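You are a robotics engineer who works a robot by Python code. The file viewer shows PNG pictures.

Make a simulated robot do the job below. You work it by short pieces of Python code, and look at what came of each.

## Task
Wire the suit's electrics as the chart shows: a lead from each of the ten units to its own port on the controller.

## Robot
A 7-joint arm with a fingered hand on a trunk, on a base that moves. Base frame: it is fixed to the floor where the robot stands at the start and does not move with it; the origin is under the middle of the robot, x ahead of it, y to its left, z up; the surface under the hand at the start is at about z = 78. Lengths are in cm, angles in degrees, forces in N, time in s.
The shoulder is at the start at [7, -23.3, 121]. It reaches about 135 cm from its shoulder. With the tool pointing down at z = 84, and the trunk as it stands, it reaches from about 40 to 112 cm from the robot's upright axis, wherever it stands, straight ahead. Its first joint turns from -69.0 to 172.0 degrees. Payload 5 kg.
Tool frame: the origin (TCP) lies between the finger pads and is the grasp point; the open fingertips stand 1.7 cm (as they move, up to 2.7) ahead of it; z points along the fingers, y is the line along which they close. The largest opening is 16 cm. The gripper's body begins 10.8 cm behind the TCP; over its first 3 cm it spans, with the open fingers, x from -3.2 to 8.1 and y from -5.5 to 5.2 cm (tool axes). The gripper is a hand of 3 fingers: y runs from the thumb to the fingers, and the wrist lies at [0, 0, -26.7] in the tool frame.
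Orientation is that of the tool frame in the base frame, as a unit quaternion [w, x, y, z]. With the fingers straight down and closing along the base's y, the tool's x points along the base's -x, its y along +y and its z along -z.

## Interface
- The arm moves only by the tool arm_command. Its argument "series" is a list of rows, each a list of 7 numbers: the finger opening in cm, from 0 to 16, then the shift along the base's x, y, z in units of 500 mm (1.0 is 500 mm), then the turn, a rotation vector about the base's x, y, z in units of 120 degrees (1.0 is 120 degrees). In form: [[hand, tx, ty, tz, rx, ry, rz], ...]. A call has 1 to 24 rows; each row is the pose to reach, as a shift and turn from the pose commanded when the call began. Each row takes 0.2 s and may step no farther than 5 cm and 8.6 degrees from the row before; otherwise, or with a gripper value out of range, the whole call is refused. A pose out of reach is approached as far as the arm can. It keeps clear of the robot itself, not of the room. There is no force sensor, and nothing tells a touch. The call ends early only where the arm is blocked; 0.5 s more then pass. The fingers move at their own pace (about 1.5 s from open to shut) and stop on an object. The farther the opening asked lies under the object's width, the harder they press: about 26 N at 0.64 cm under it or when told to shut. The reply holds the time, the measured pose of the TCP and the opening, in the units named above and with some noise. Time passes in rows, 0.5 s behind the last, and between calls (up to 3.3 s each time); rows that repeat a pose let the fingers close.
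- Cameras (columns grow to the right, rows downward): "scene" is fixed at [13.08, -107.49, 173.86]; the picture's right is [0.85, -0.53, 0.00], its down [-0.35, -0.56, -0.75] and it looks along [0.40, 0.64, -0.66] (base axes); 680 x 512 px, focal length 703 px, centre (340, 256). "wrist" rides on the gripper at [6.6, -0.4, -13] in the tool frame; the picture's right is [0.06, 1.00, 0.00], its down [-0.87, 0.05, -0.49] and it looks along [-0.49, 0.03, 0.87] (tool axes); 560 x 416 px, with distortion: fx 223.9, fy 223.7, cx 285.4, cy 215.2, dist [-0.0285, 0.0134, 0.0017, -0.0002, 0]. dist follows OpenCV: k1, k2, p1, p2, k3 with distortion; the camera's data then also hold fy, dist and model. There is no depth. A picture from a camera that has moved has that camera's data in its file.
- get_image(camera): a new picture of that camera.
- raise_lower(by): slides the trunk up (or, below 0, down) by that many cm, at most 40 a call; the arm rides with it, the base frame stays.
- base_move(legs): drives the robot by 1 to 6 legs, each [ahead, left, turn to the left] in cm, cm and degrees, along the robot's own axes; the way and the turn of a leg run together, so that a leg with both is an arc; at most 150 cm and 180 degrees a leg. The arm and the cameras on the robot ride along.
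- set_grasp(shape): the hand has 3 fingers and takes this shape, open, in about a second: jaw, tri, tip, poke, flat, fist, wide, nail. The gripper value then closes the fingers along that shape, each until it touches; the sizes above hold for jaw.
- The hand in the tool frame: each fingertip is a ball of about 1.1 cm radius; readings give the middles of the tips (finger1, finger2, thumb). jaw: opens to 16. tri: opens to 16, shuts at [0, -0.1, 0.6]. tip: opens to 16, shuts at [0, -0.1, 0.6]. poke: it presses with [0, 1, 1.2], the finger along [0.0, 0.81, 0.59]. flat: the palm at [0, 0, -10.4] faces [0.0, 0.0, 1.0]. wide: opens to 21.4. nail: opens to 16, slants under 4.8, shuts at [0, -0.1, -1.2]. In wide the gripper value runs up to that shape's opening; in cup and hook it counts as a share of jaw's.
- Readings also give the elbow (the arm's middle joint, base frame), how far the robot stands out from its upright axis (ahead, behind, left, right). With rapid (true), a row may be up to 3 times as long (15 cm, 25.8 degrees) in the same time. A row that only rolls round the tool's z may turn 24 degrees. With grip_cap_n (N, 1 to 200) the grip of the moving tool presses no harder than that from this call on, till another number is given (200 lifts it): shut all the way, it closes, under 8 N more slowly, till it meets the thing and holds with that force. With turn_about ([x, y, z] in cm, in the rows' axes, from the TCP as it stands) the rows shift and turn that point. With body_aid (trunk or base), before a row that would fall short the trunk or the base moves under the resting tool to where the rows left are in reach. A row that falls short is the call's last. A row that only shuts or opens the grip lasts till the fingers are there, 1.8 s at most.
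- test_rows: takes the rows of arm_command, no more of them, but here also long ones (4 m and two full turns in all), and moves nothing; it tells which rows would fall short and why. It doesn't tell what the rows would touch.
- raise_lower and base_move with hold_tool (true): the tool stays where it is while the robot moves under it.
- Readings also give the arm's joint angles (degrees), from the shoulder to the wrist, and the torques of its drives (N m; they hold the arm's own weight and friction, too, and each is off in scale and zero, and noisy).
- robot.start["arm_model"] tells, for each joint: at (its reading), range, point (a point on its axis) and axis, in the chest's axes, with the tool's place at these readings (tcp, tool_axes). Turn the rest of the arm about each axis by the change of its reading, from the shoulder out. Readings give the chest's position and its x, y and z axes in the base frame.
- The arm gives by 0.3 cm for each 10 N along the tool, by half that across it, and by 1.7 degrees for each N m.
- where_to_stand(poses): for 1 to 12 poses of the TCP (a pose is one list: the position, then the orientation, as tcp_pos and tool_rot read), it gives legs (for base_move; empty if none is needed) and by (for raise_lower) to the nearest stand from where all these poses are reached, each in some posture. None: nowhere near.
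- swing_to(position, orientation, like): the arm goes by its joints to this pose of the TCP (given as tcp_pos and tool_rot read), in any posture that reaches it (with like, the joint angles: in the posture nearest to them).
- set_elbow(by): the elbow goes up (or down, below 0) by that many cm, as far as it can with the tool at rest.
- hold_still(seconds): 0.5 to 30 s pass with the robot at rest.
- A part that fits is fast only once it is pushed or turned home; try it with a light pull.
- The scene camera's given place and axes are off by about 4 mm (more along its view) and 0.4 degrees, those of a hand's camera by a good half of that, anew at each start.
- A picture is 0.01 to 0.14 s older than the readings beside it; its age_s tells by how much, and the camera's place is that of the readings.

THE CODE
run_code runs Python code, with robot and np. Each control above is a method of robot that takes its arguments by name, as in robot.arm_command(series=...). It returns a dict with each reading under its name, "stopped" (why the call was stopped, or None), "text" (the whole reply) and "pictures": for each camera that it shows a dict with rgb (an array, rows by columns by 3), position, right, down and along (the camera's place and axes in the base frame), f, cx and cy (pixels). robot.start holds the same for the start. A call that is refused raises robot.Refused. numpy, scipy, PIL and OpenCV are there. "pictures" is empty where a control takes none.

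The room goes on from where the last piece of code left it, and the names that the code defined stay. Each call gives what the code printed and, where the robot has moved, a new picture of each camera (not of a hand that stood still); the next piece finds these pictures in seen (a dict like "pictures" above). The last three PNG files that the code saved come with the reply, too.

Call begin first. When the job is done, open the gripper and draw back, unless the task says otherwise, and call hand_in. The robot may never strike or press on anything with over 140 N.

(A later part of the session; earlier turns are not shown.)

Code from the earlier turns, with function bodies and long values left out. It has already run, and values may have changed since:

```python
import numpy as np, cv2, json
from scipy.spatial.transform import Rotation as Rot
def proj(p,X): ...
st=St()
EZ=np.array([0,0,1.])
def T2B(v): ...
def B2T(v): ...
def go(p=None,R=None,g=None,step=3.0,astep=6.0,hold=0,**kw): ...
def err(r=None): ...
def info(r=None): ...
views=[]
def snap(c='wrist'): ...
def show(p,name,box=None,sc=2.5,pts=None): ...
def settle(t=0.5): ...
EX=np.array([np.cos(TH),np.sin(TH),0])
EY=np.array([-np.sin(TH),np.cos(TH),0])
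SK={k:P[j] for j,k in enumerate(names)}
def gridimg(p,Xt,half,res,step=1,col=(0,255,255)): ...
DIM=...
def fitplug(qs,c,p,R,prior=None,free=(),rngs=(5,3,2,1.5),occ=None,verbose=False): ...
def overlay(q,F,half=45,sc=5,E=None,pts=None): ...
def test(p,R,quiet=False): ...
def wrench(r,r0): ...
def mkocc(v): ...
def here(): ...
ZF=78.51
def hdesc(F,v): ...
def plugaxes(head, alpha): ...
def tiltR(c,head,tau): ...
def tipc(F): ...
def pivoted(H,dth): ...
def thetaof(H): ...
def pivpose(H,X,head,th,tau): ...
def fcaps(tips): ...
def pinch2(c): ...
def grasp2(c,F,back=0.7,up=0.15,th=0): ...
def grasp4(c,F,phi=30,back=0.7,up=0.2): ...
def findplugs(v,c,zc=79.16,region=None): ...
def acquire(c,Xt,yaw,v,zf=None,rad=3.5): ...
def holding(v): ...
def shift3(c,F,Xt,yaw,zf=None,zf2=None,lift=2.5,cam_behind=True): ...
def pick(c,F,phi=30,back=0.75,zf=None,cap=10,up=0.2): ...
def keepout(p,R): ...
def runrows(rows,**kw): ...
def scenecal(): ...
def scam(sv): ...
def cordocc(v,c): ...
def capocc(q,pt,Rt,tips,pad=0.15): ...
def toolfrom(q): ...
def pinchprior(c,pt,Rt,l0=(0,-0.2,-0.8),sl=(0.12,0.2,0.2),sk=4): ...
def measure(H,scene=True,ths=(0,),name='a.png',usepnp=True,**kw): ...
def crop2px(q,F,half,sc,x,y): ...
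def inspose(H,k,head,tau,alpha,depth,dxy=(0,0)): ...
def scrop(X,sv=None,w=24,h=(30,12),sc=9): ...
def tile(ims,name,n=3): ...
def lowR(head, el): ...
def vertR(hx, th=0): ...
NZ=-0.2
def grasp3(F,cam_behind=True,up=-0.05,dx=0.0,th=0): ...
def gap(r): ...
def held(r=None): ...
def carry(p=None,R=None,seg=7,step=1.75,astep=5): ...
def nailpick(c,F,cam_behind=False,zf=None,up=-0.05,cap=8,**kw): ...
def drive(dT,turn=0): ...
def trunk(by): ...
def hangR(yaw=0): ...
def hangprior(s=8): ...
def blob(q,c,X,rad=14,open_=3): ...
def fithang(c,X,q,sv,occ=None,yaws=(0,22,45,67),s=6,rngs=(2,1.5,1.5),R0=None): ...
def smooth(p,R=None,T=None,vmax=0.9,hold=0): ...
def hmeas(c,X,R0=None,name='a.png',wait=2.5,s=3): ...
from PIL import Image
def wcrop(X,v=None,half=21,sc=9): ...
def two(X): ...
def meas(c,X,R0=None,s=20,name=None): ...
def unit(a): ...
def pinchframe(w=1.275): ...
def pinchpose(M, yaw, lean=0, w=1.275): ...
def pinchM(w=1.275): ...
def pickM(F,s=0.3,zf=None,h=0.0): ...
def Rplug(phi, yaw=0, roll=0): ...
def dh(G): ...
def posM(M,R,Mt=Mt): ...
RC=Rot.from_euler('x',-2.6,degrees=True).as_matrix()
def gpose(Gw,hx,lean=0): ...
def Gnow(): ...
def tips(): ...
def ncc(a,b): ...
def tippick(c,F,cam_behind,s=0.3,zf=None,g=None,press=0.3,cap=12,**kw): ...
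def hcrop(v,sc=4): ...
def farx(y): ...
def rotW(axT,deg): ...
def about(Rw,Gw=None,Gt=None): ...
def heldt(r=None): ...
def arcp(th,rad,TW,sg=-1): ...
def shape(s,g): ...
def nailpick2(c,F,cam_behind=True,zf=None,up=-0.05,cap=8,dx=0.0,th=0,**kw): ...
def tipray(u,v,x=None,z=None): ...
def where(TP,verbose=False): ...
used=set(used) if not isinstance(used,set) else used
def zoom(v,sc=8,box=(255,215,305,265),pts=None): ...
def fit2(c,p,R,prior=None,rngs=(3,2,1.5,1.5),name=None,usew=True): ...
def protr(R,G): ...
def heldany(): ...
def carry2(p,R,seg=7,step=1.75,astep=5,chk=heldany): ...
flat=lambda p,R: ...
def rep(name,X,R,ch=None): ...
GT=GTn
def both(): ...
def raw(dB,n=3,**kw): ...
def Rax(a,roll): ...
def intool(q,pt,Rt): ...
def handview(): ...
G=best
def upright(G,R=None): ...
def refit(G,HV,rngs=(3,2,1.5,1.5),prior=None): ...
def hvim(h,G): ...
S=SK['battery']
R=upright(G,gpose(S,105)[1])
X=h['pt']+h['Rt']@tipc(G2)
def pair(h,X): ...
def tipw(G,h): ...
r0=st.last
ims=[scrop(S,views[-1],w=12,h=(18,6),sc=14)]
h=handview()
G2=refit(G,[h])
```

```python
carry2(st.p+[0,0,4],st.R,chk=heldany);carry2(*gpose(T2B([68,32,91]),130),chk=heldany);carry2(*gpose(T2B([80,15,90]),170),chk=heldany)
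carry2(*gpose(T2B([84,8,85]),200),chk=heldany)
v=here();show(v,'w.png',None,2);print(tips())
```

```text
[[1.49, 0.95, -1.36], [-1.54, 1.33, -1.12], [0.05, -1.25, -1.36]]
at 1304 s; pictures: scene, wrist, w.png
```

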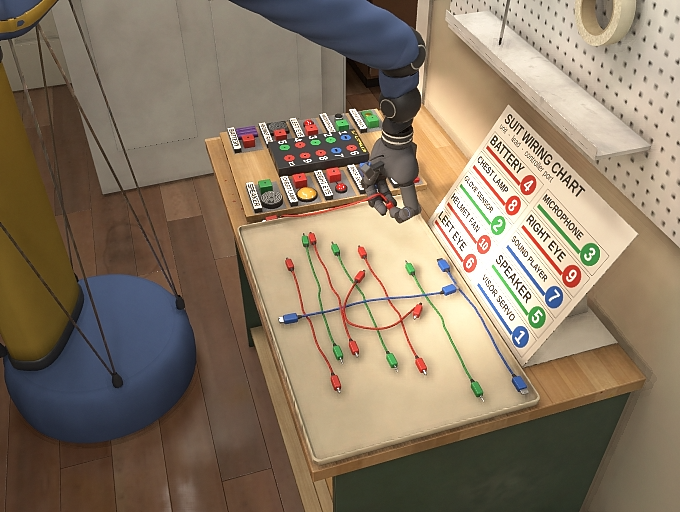

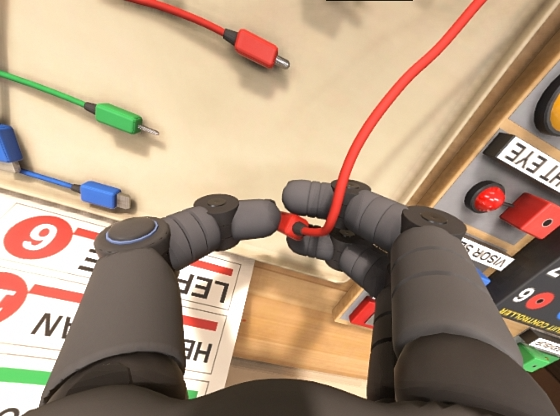

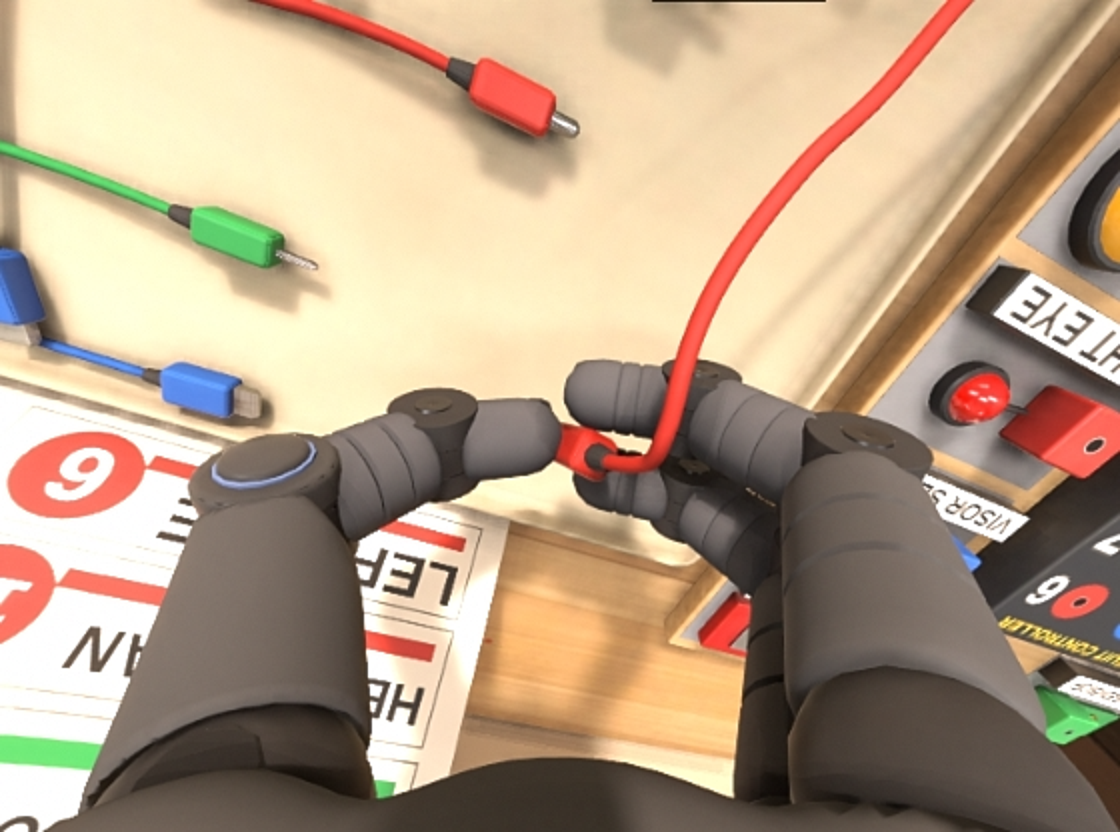

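```python
carry2(*gpose(T2B([83,10,83]),200),chk=heldany)
tp=np.array([-1.15,-0.35,0.0]);R=st.R
TW=T2B([83.5,10,ZF+0.25]);go(TW+[0,0,0.6]-R@tp,step=0.8);go(TW-R@tp,step=0.2);L=[];S_=[]
def both():
    L.append(here());S_.append(scrop(Gnow(),None,w=18,h=(18,18),sc=10));print(tips())
both()
tp2=np.array([-0.1,-0.1,1.15])
rows=[(TW-R@(tp+(tp2-tp)*k),R,1.15) for k in (0.0,0.5,1.0)]+[(TW-R@tp2,R,1.15)]
runrows(rows);both()
go(g=0,hold=3,grip_cap_n=8);both()
tile([show(v,None,(245,175,335,265),4) for v in L]+S_,'a.png',3)
```

```text
[[1.49, 0.95, -1.36], [-1.54, 1.33, -1.12], [-0.02, -1.29, -1.39]]
[[1.55, 1.56, -1.16], [-1.52, 1.58, -1.26], [-0.09, -1.81, -1.36]]
[[1.5, 0.82, -1.43], [-1.51, 1.49, -1.16], [0.03, -1.37, -1.22]]
at 1313 s; pictures: scene, wrist, a.png
```

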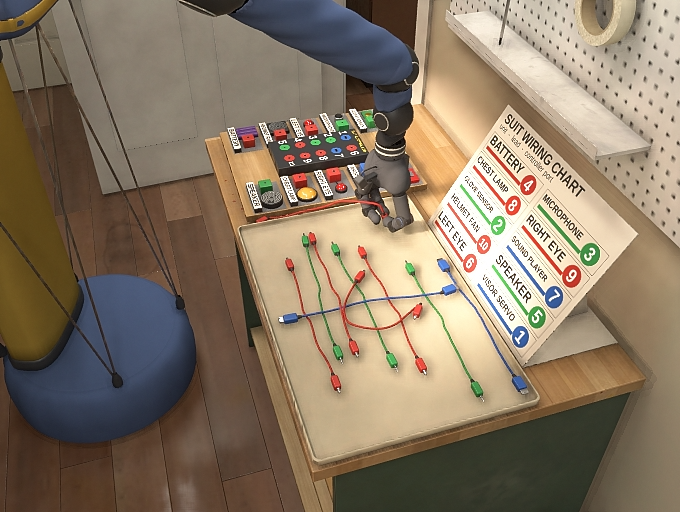

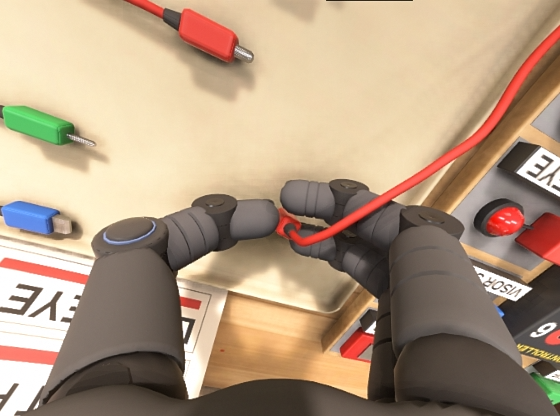

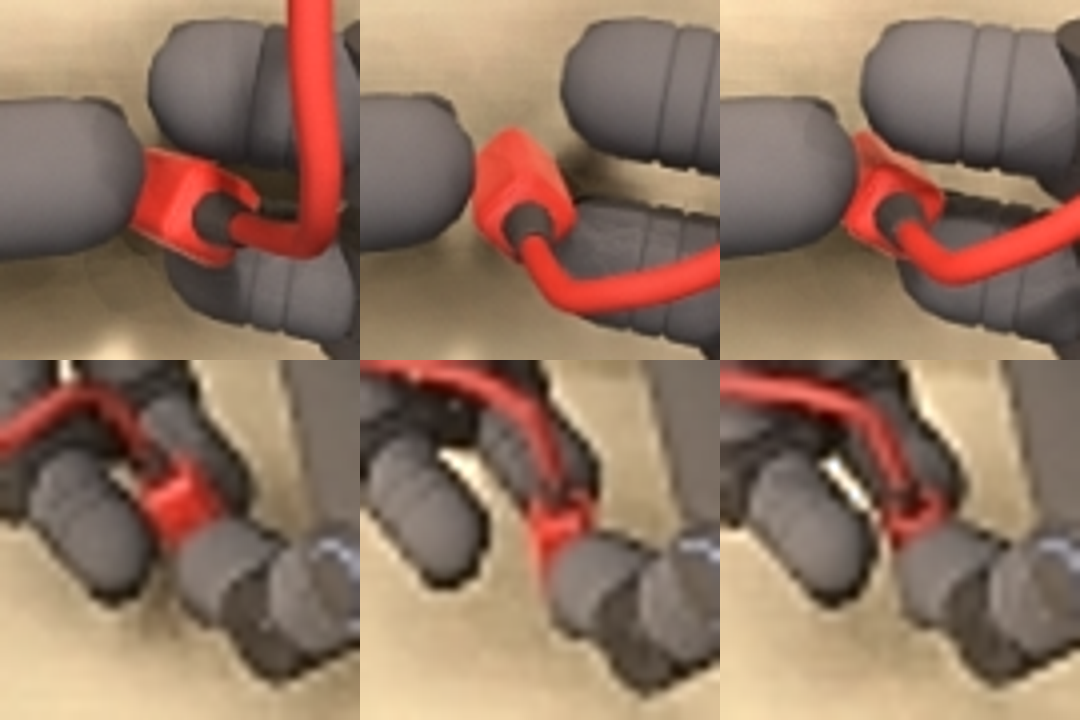

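```python
go(st.p+[0,0,4],step=0.8);print(tips())
go(g=0,hold=3,grip_cap_n=16);print(tips())
carry2(*gpose(T2B([78,12,87]),240),chk=heldany);HV=[handview()]
for hx in (280,): carry2(*gpose(T2B([78,12,87]),hx),chk=heldany);HV.append(handview())
print(tips())
tile([np.hstack([show(h['s'],None,tuple(np.r_[proj(h['s'],GT)-[16,12],proj(h['s'],GT)+[16,20]].round()),12),show(h['w'],None,(253,185,317,249),6)]) for h in HV],'a.png',1)
```

```text
[[1.56, 0.79, -1.46], [-1.51, 1.49, -1.16], [0.03, -1.37, -1.22]]
[[1.49, 0.27, -1.64], [-1.51, 1.49, -1.16], [0.02, -1.29, -1.35]]
[[1.5, 0.18, -1.49], [-1.48, 1.63, -0.94], [-0.03, -1.23, -1.32]]
at 1321 s; pictures: scene, wrist, a.png
```

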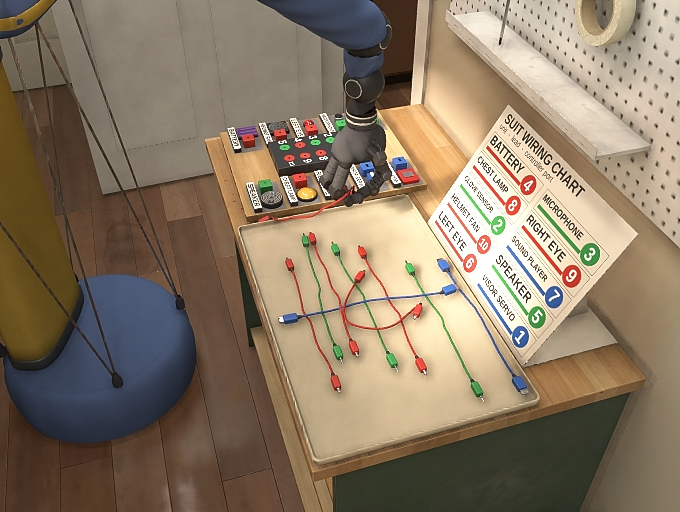

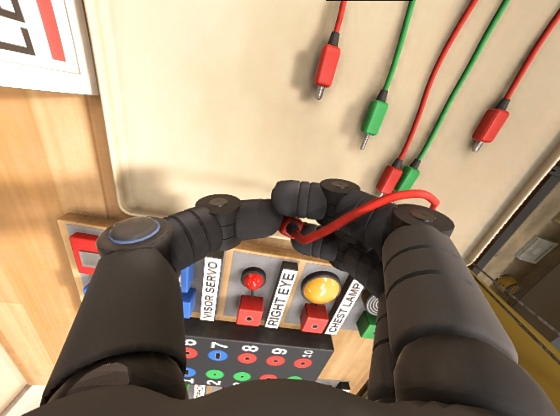

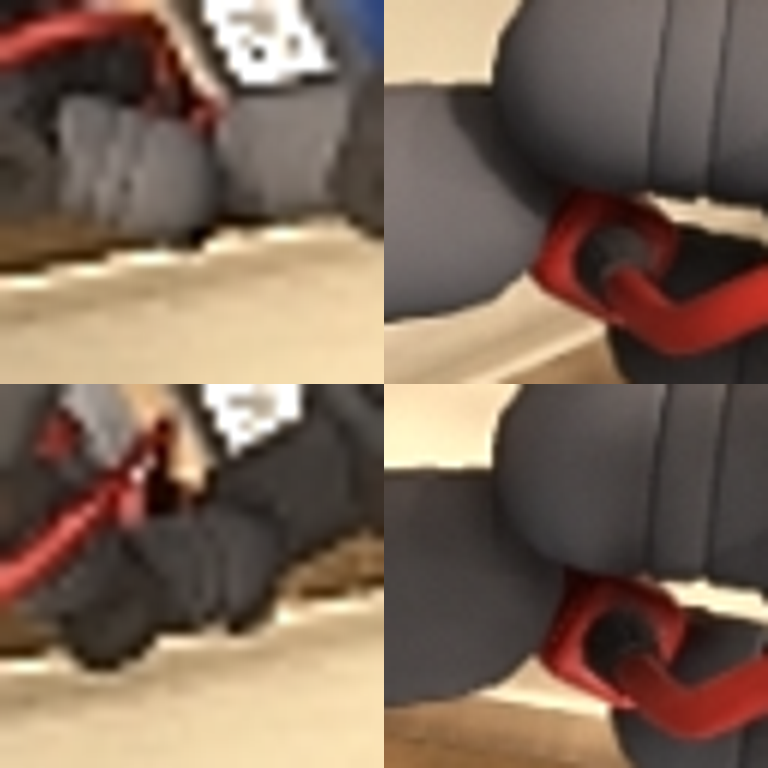

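```python
import inspect, time
names=['go','carry','carry2','smooth','settle','runrows','raw','rebias','err','info','wrench','vertR','lowR','gpose','Gnow','about','rotW','upright','shape','tips','held','heldt','heldany','here','snap','cam','pnp','scam','toolfrom','handview','refit','hvim','tipw','fit2','inhand','fitplug','Rplug','Rax','dh','tipc','acquire','tippick','nailpick']
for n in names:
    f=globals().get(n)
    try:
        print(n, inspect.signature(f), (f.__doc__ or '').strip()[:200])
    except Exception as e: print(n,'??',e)
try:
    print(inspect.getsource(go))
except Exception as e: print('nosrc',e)
```

```text
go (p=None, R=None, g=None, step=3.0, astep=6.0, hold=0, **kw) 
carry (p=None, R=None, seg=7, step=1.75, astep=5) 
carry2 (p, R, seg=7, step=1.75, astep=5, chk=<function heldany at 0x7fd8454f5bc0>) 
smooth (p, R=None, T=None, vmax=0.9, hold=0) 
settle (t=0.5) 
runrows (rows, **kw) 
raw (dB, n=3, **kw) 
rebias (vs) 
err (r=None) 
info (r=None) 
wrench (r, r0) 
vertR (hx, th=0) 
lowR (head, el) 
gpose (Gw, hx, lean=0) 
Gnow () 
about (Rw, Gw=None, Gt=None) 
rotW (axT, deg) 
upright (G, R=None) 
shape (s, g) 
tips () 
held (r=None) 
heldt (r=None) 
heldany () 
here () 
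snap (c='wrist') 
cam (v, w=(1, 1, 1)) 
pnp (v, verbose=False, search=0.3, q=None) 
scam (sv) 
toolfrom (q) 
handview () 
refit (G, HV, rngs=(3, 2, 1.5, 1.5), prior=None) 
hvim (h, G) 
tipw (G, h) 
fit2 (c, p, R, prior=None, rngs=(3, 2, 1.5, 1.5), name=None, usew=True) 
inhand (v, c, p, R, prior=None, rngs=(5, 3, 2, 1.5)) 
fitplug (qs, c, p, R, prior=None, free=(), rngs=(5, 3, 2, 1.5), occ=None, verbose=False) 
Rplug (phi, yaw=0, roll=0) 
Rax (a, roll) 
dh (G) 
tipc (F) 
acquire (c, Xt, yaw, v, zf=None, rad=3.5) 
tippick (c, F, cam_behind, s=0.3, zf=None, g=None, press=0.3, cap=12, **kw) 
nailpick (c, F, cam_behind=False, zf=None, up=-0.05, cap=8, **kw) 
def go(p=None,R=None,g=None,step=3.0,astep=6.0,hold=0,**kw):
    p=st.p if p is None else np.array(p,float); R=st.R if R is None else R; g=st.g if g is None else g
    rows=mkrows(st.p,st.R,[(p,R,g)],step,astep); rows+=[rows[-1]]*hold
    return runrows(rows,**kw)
at 1321 s; pictures: none, as the robot has not moved
```

```python
info();print(tips(),B2T(Gnow()))
for hx in (230,180,130):
    p,R=gpose(T2B([72,18,89]),hx);carry2(p,R)
h=handview();info();print(tips())
G0={'c':'r','p':np.array([-0.5,-0.2,-1.0]),'R':Rax([0,0,1],25)}
Image.fromarray(hvim(h,G0)).save('a.png')
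```

```text
t 1321.1 T [77.801 11.995 85.66 ] err [-0.109  0.04  -0.133] [ 0.264 -0.26  -0.141] w 0.01 J [89.0, 28.2, -126.8, 87.8, -54.7, 1.6, -59.6] elb [46.85, -19.41, 148.02]
[[1.5, 0.18, -1.49], [-1.48, 1.63, -0.94], [-0.03, -1.23, -1.32]] [78. 12. 87.]
Traceback (most recent call last):
  File "code155", line 4, in <module>
    h=handview();info();print(tips())
  File "code145", line 7, in handview
    v=here();q=pnp(v)[0];pt,Rt=toolfrom(q);sv=scam(snap('scene'));w=dict(CMT);w['rgb']=v['rgb'];w.pop('f32',None)
               ~~~^^^
  File "code23", line 7, in pnp
    u=proj(q,SK[k])
             ~~^^^
KeyError: 'go'
at 1330 s; pictures: scene, wrist
```

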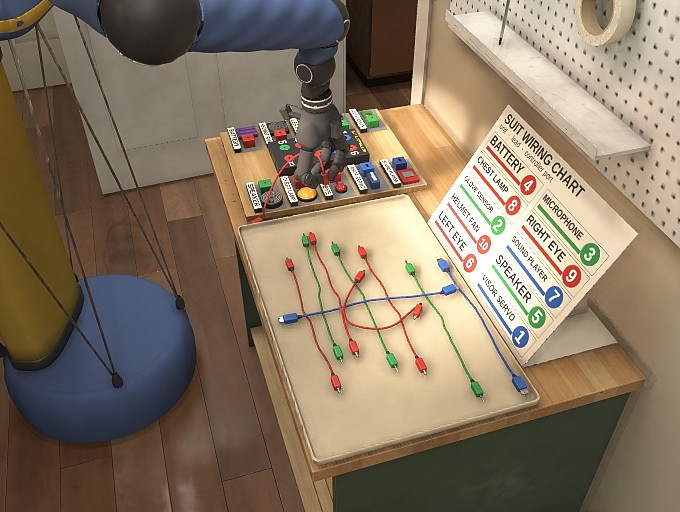

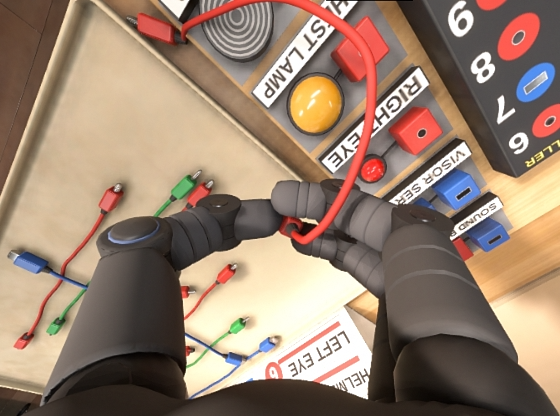

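```python
names=list(SK.keys());print(names,used)
h=handview();info();print(tips())
G0={'c':'r','p':np.array([-0.5,-0.2,-1.0]),'R':Rax([0,0,1],25)}
Image.fromarray(hvim(h,G0)).save('a.png')
```

```text
['10', '9', '8', '7', '6', '5', '4', '3', '2', '1', 'speaker', 'chest', 'reye', 'visor', 'player', 'battery', 'fan', 'leye', 'mic', 'glove'] set()
t 1330.9 T [71.933 17.94  87.74 ] err [-0.158 -0.075 -0.053] [ 0.102 -0.031  0.197] w 0.01 J [76.8, 37.5, -104.4, 100.8, -67.0, -14.7, 91.7] elb [37.86, -22.39, 139.19]
[[1.5, 0.18, -1.49], [-1.48, 1.63, -0.94], [-0.03, -1.23, -1.32]]
at 1331 s; pictures: scene, wrist, a.png
```

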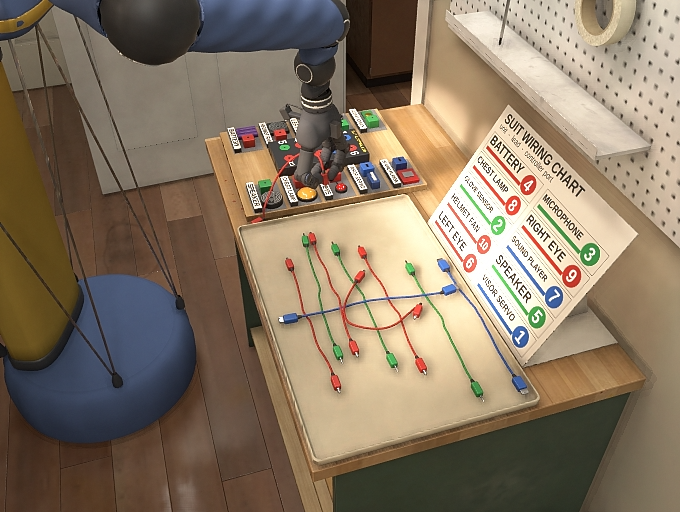

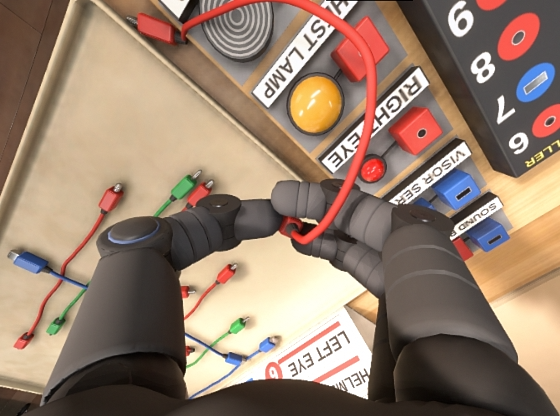

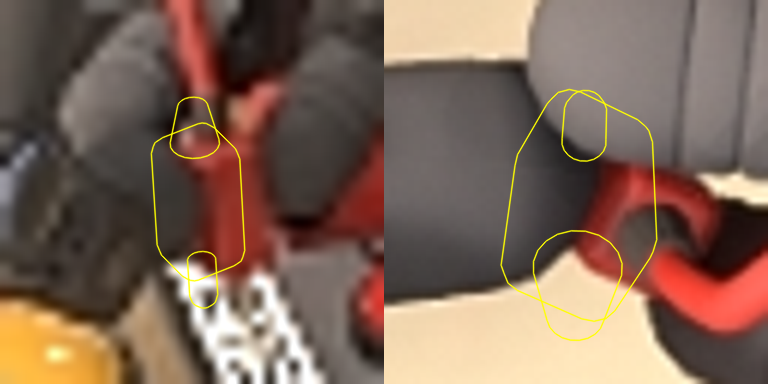

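```python
p,R=gpose(T2B([72,8,85]),115);carry2(p,R)
h=handview();info();print(tips())
G0={'c':'r','p':np.array([-0.6,0.25,-0.9]),'R':Rax([0,0,1],25)}
G=refit(G0,[h],rngs=(5,3,2,1.5,1.5))
Image.fromarray(np.vstack([hvim(h,G0),hvim(h,G)])).save('a.png')
```

```text
t 1333.4 T [71.919  8.065 83.75 ] err [-0.145  0.071 -0.043] [-0.009  0.404  0.199] w 0.01 J [73.9, 42.4, -103.6, 93.7, -63.9, -13.9, 94.7] elb [33.02, -23.67, 137.66]
[[1.5, 0.18, -1.49], [-1.48, 1.63, -0.94], [-0.03, -1.23, -1.32]]
c [-0.74  0.37 -0.59] ax [-0.25 -0.17  0.95] phi -15 x [-0.46  0.89  0.04] tip [-1.25  0.01  1.34] n [61, 33] mad 0.09
at 1333 s; pictures: scene, wrist, a.png
```

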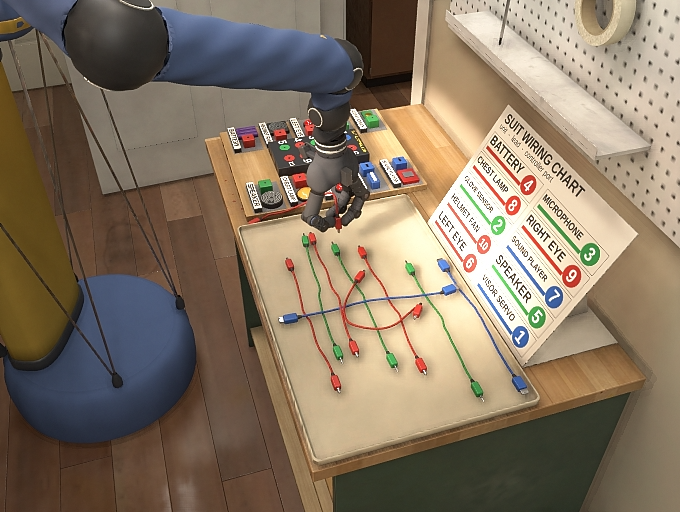

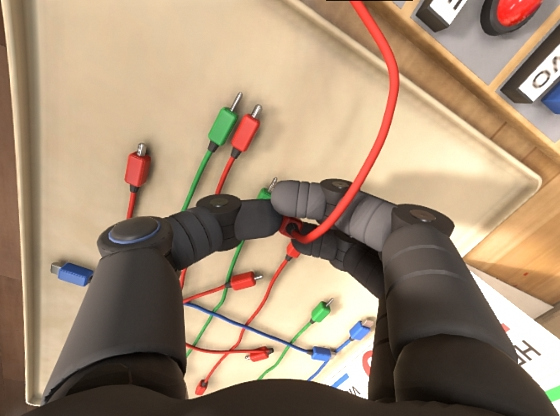

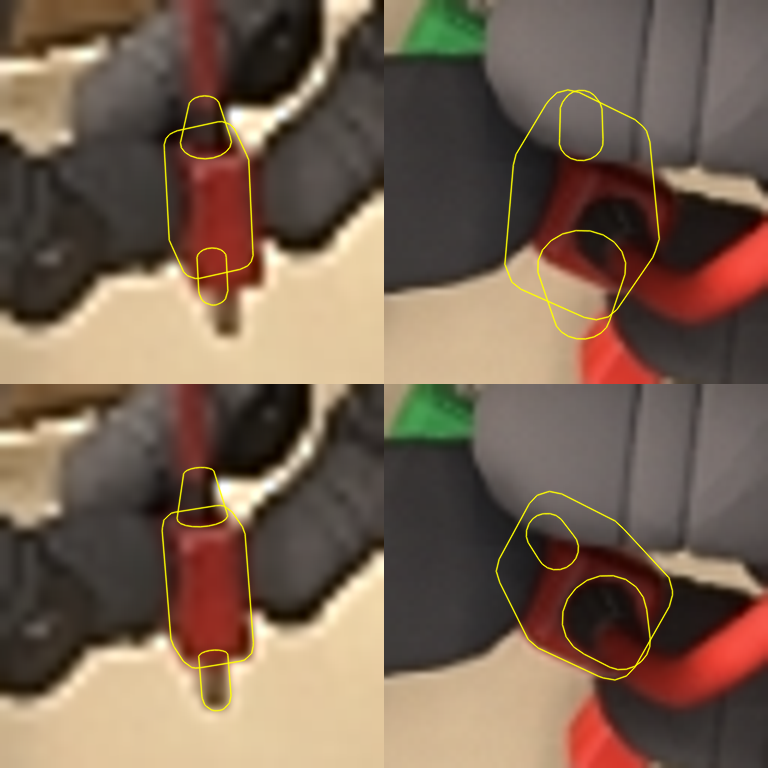

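```python
HV=[h]
for hx in (70,160):
    p,R=gpose(T2B([70,14,84.5]),hx) if hx==70 else gpose(T2B([72,8,85]),hx)
    if hx==70: p,R=gpose(T2B([78,8,85]),hx)
    carry2(p,R);HV.append(handview())
G=refit(G,HV,rngs=(3,2,1.5,1.5));print(G['sd'])
Image.fromarray(np.vstack([hvim(h,G) for h in HV])).save('a.png');print(tips())
```

```text
c [-0.72  0.34 -0.6 ] ax [-0.23 -0.19  0.95] phi -14 x [-0.46  0.88  0.06] tip [-1.19 -0.03  1.34] n [61, 61, 19, 39] mad 0.21
[0.023 0.02  0.027 0.027 0.016 0.044]
[[1.5, 0.18, -1.49], [-1.48, 1.63, -0.94], [-0.03, -1.23, -1.32]]
at 1342 s; pictures: scene, wrist, a.png
```

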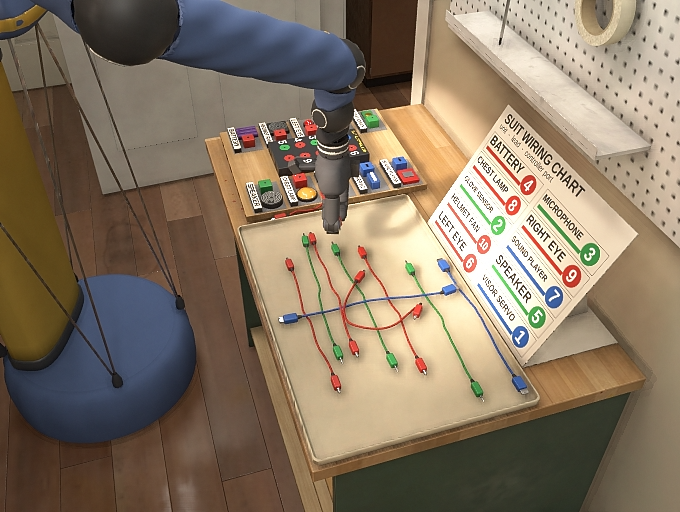

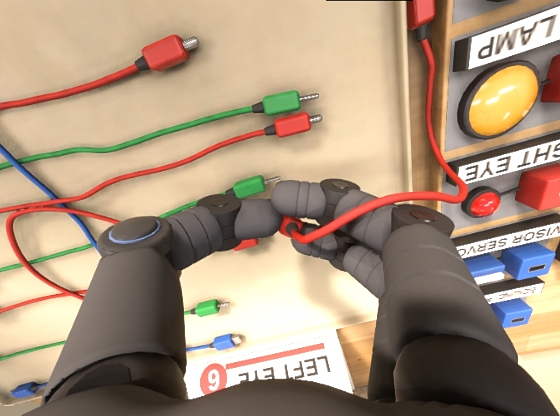

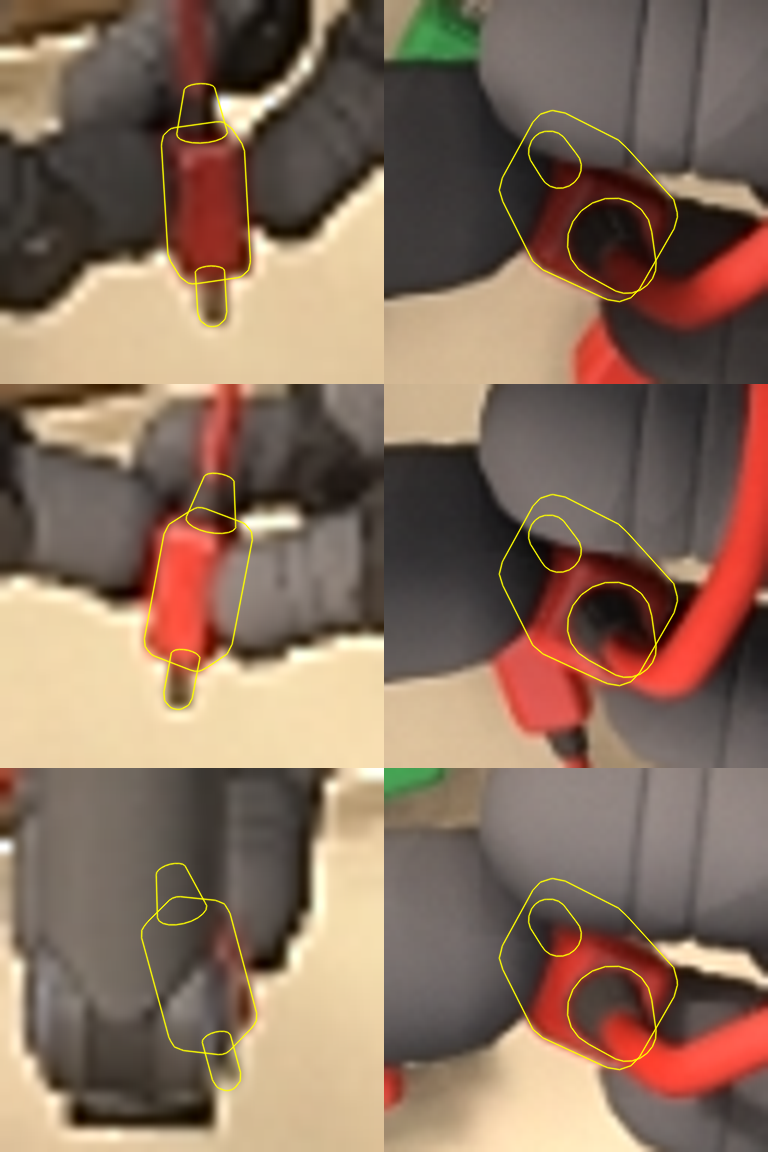

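```python
def over(k,G,Rn,hgt):
    # tool pose that puts the pin end hgt above socket k, plug upright
    R=upright(G,Rn);D=DIM[G['c']];tip=G['p']+G['R'][:,2]*(D['L']/2+D['lp'])
    return SK[k]+[0,0,hgt]-R@tip,R
def pinend(G): D=DIM[G['c']];return G['p']+G['R'][:,2]*(D['L']/2+D['lp'])
def offs(k,G,h):
    return B2T(h['pt']+h['Rt']@pinend(G)-SK[k]),B2T(h['Rt']@G['R'][:,2])
p,R=gpose(T2B([74,16,89]),110);carry2(p,R)
p,R=over('reye',G,vertR(100),3);carry2(p,R);p,R=over('reye',G,vertR(100),0.6);go(p,R,step=1,hold=1)
h=handview();info();print(offs('reye',G,h),tips())
G2=refit(G,[h],rngs=(2,1.5));print(offs('reye',G2,h))
Image.fromarray(hvim(h,G)).save('a.png')
```

```text
t 1348.7 T [77.275 29.338 84.6  ] err [-0.1   -0.095  0.071] [0.122 0.088 0.315] w 0.01 J [67.8, 34.1, -96.7, 96.4, -56.0, -13.4, 115.6] elb [39.28, -19.91, 132.38]
(array([-0.06 , -0.069,  0.57 ]), array([-0.002,  0.001, -1.   ])) [[1.5, 0.18, -1.49], [-1.48, 1.63, -0.94], [-0.03, -1.23, -1.32]]
c [-0.75  0.32 -0.68] ax [-0.28 -0.2   0.94] phi -17 x [-0.47  0.88  0.04] tip [-1.33 -0.08  1.23] n [34, 32] mad 0.15
(array([-0.095, -0.252,  0.638]), array([-0.005, -0.052, -0.999]))
at 1349 s; pictures: scene, wrist, a.png
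```

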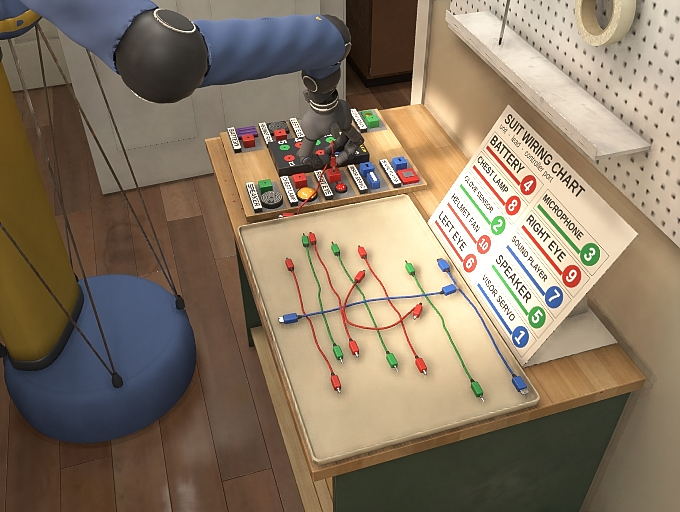

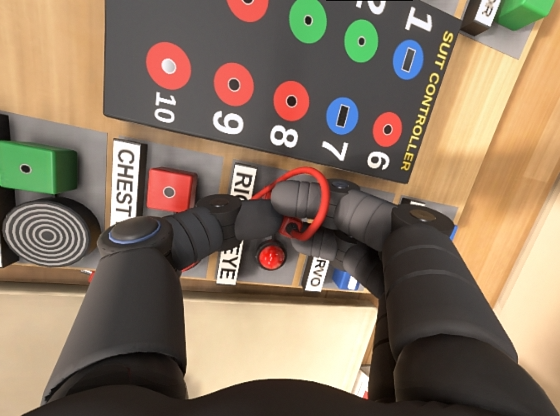

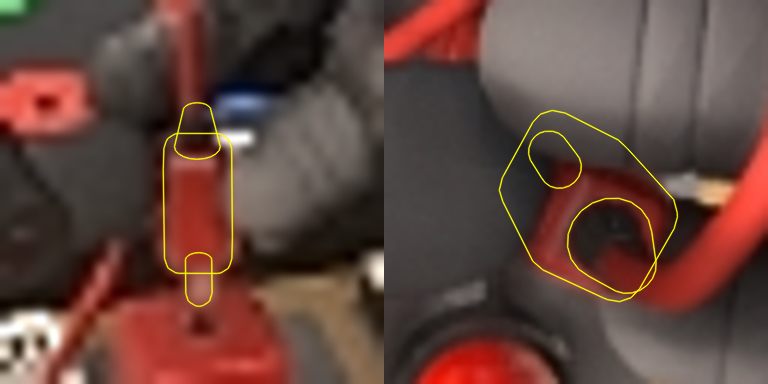

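```python
go(st.p+T2B([0.06,0.08,0]),hold=1,grip_cap_n=20);r0=settle();z0=st.p[2];ims=[]
for i in range(8):
    r=go(st.p+[0,0,-0.25],hold=1);F=wrench(r,r0);print('%.2f'%(z0-st.p[2]-0.57),'F',F.round(1),'err',err()[0].round(2),tips())
    if i in (2,4,6,7):
        h=handview();ims.append(hvim(h,G));print('   ',offs('reye',G,h)[0])
    if F[2]>22: break
h=handview();ims.append(hvim(h,G))
Image.fromarray(np.vstack(ims[-4:])).save('a.png')
```

```text
-0.32 F [ 0.8  1.  -2.6] err [-0.1  -0.11  0.06] [[1.56, 0.1, -1.55], [-1.48, 1.63, -0.94], [-0.03, -1.23, -1.32]]
-0.07 F [0.5 0.  1.1] err [-0.21 -0.21  0.08] [[1.56, 0.1, -1.55], [-1.48, 1.63, -0.94], [-0.03, -1.23, -1.32]]
0.18 F [-0.8 -1.1  1.6] err [-0.2   0.03 -0.04] [[1.56, 0.1, -1.55], [-1.48, 1.63, -0.94], [-0.03, -1.23, -1.32]]
    [-0.075  0.005 -0.18 ]
0.43 F [0.7 0.4 0.8] err [-0.05 -0.11  0.11] [[1.56, 0.1, -1.55], [-1.48, 1.63, -0.94], [-0.03, -1.23, -1.32]]
0.68 F [-1.  -0.9  6.1] err [-0.25 -0.11  0.23] [[1.56, 0.1, -1.55], [-1.48, 1.63, -0.94], [-0.03, -1.23, -1.32]]
    [-0.06   0.024 -0.486]
0.93 F [-1.8 -0.3  7.7] err [-0.1  -0.06  0.37] [[1.56, 0.1, -1.55], [-1.48, 1.63, -0.94], [0.03, -1.19, -1.33]]
1.18 F [-1.8 -1.9  8.1] err [-0.14 -0.01  0.38] [[1.56, 0.1, -1.55], [-1.48, 1.63, -0.94], [0.03, -1.19, -1.33]]
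    [-0.09   0.03  -0.871]
1.43 F [-1.9 -2.   8.8] err [-0.23 -0.19  0.32] [[1.56, 0.1, -1.55], [-1.48, 1.63, -0.94], [0.03, -1.19, -1.33]]
    [-0.088  0.03  -1.039]
at 1357 s; pictures: scene, wrist, a.png
```

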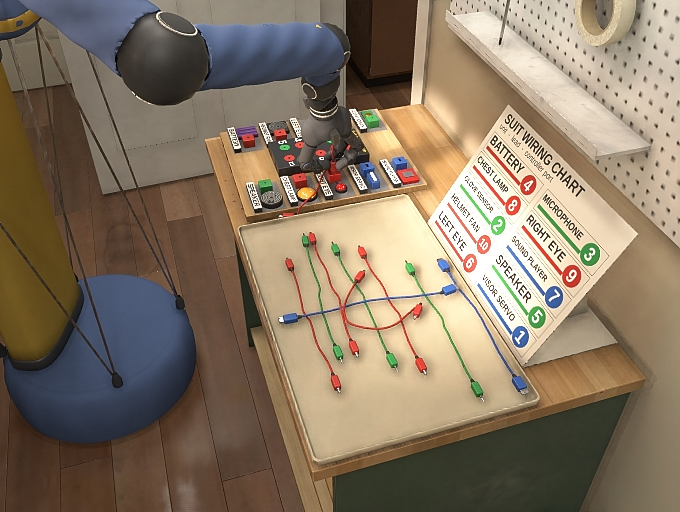

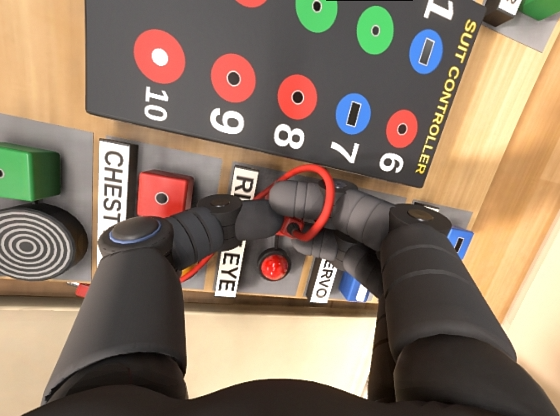

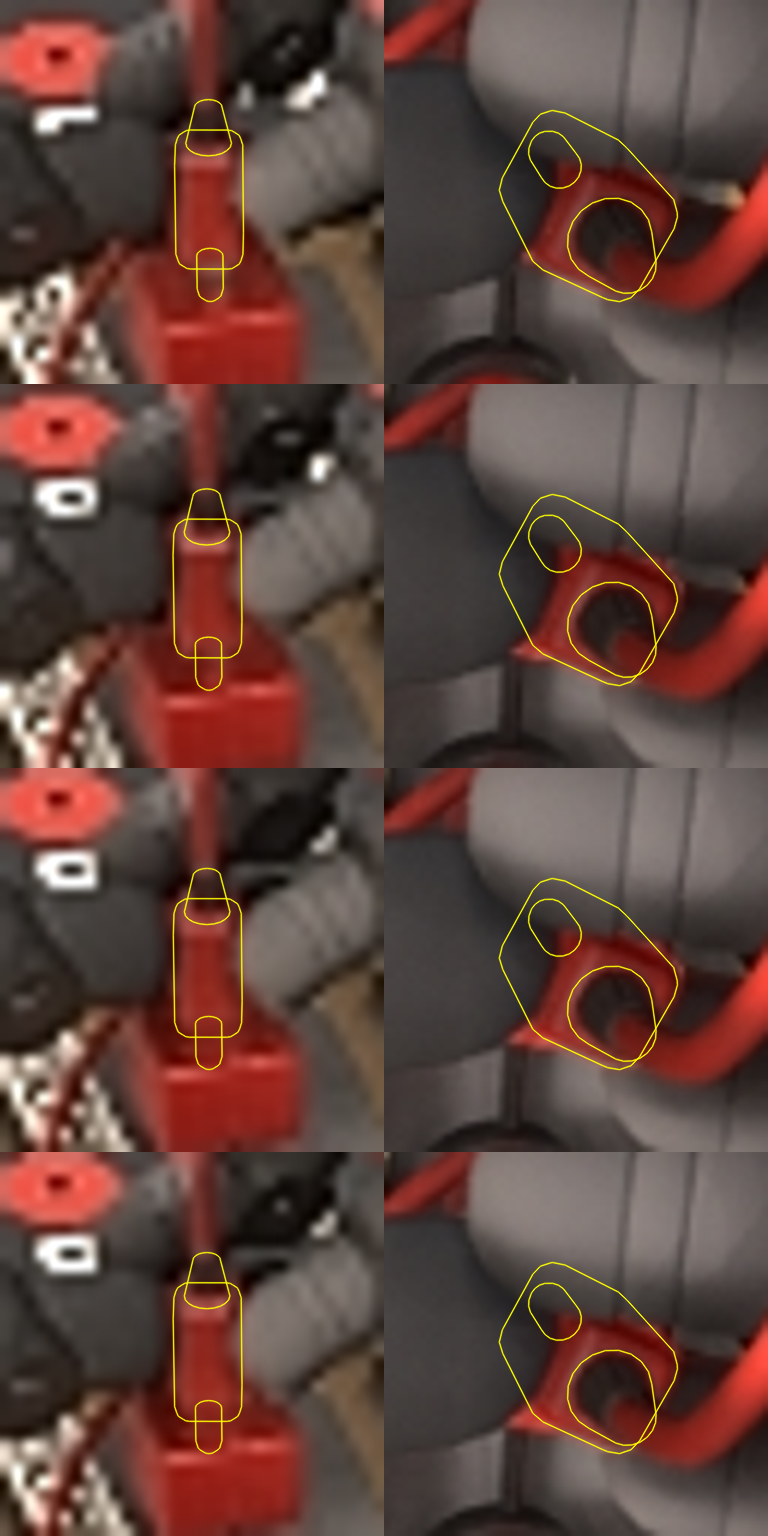

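```python
for i in range(3):
    r=go(st.p+[0,0,-0.2],hold=1);F=wrench(r,r0);h=handview();print('%.2f'%(z0-st.p[2]-0.57),'F',F.round(1),'err',err()[0].round(2),tips(),offs('reye',G,h)[0])
    if F[2]>17: break
ims=[hvim(h,G)]
zb=z0-0.57-1.05
go([st.p[0],st.p[1],zb],hold=1);h=handview();print('F',wrench(st.last,r0).round(1),offs('reye',G,h)[0])
go([st.p[0],st.p[1],zb+0.2],hold=1);h=handview();print('F',wrench(st.last,r0).round(1),offs('reye',G,h)[0]);ims.append(hvim(h,G))
Image.fromarray(np.vstack(ims)).save('a.png')
```

```text
1.63 F [-1.2 -1.1  7.8] err [-0.04 -0.04  0.51] [[1.56, 0.1, -1.55], [-1.48, 1.63, -0.94], [-0.05, -1.25, -1.32]] [-0.059  0.015 -1.129]
1.83 F [-2.5 -0.4 11.8] err [-0.04 -0.04  0.68] [[1.56, 0.1, -1.55], [-1.48, 1.63, -0.94], [-0.05, -1.25, -1.32]] [-0.056  0.016 -1.161]
2.03 F [-3.2 -1.4 15.4] err [-0.12 -0.09  0.77] [[1.56, 0.1, -1.55], [-1.48, 1.63, -0.94], [-0.05, -1.25, -1.32]] [-0.032  0.036 -1.329]
F [ 2.1  1.6 -4.7] [-0.045  0.004 -1.145]
F [ 1.8  1.1 -6.5] [-0.057 -0.029 -1.06 ]
at 1362 s; pictures: scene, wrist, a.png
```

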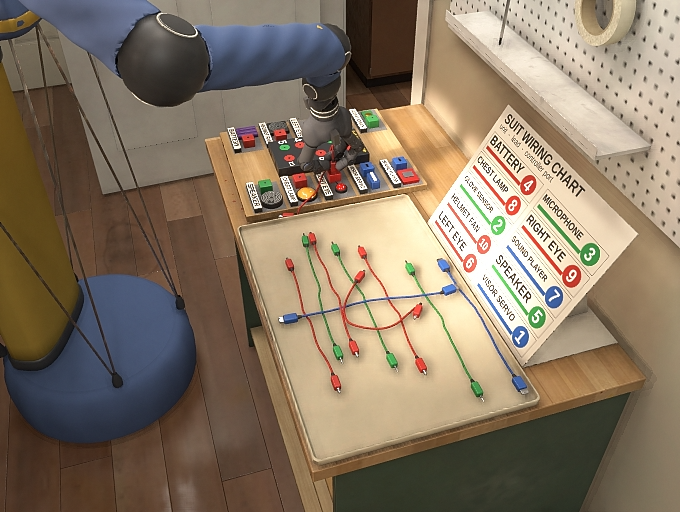

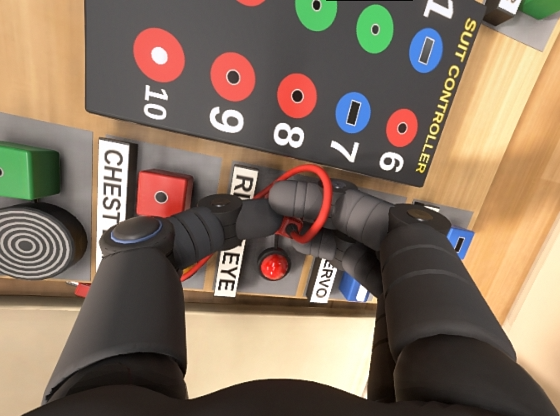

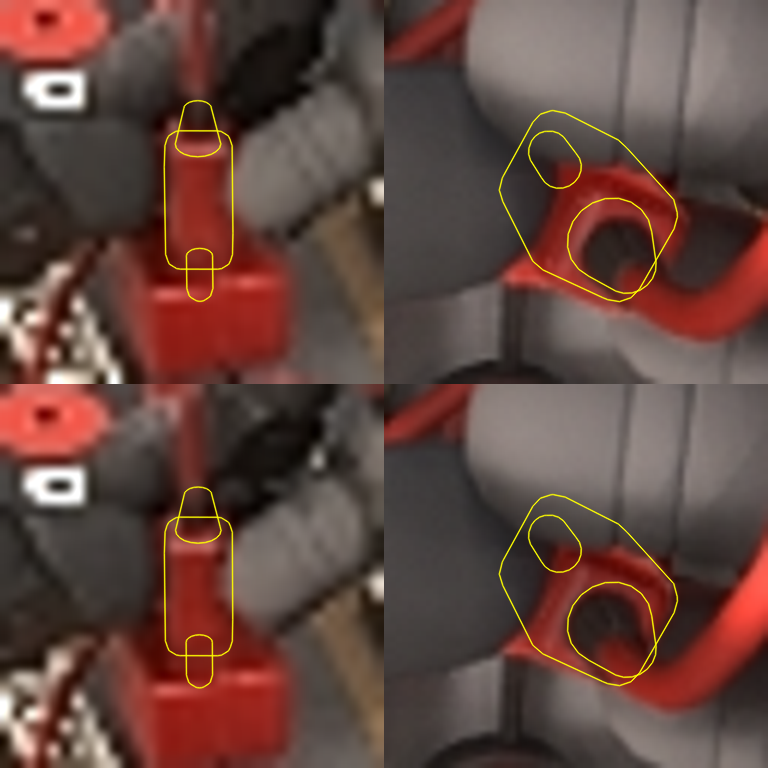

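```python
go([st.p[0],st.p[1],z0-0.57-1.75],step=0.4,hold=1);print(wrench(st.last,r0).round(1))
go([st.p[0],st.p[1],z0-0.57-1.25],hold=1);print(wrench(st.last,r0).round(1))
go(g=3,hold=3);go(g=6,hold=2);go(st.p+[0,0,6],step=1.5);used.add('reye')
h=handview()
Fs=fitplug([h['q'],scam(snap('scene'))],'r',SK['reye']+[0,0,1.28],np.c_[EX,-EY,-EZ]@Rot.from_euler('z',0,degrees=True).as_matrix(),occ=[mkocc(h['v']),None],rngs=(3,2,1.5))
print(B2T(Fs['p']-SK['reye']),B2T(Fs['R'][:,2]),B2T(Fs['R'][:,0]),Fs['mad'],Fs['n'])
Image.fromarray(np.hstack([overlay(h['q'],Fs,32,8),overlay(scam(snap('scene')),Fs,16,16)])).save('a.png')
```

```text
[-2.6 -1.   9.7]
[-1.4 -0.4  0.7]
[ 0.307 -0.236  1.698] [ 0.327 -0.173 -0.929] [ 0.836 -0.406  0.369] 0.3264485252820024 [36, 19]
at 1369 s; pictures: scene, wrist, a.png
```

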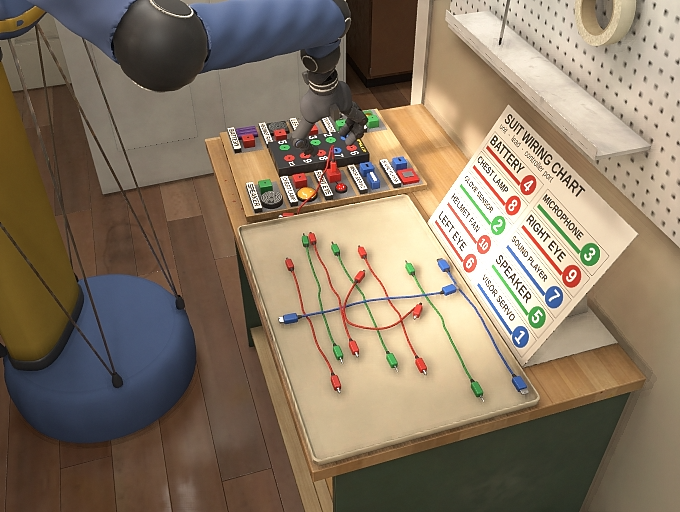

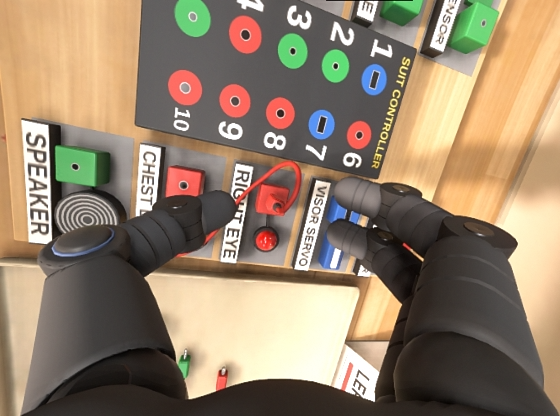

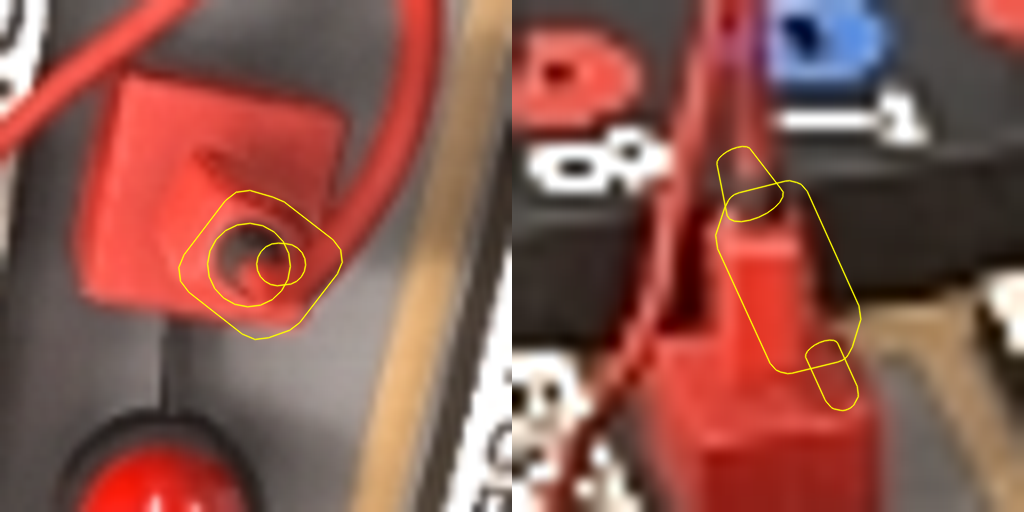

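```python
go(st.p+[0,0,5]);p,R=gpose(T2B([62,24,92]),100);go(p,R,g=9,hold=1)
h=handview(); print(RC)
```

```text
[[ 1.    -0.     0.   ]
 [ 0.     0.999  0.045]
 [-0.    -0.045  0.999]]
at 1372 s; pictures: scene, wrist
```

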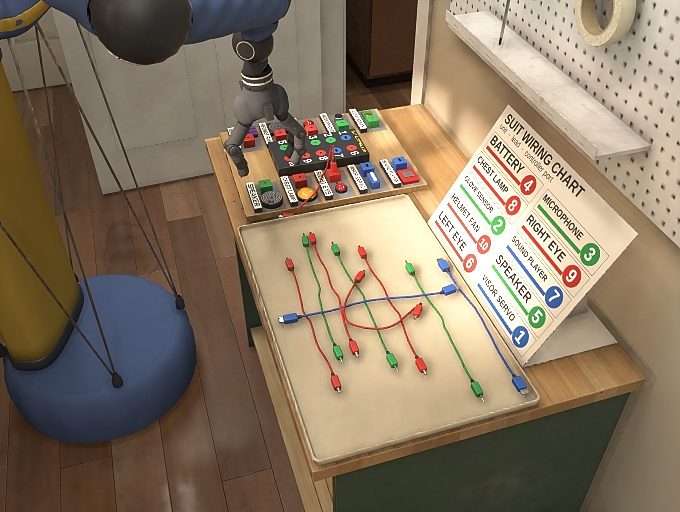

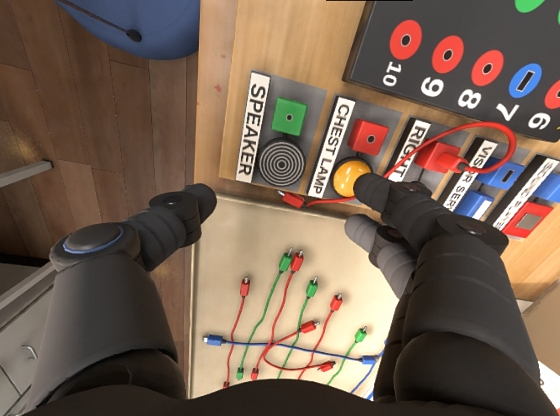

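```python
print(NZ)
vs=[]
for X,hx in (([60,25,88],95),([68,20,89],60)):
    p,R=gpose(T2B(X),hx);go(p,R,g=10,hold=1);vs.append(handview())
a=gridimg(vs[0]['q'],np.array([59.5,30,81.1]),(5,4),0.02);b=gridimg(vs[0]['q'],np.array([59.5,30,79.9]),(5,4),0.02)
c_=gridimg(vs[1]['q'],np.array([68,22,79.5]),(10,6),0.02)
Image.fromarray(np.vstack([np.hstack([a,b])[:,:1000],c_[:,:1000]])).save('a.png')
Image.fromarray(cv2.resize(snap('scene')['rgb'][120:240,240:400],None,fx=6,fy=6,interpolation=cv2.INTER_CUBIC)).save('b.png')
```

```text
-0.2
at 1376 s; pictures: scene, wrist, a.png, b.png
```

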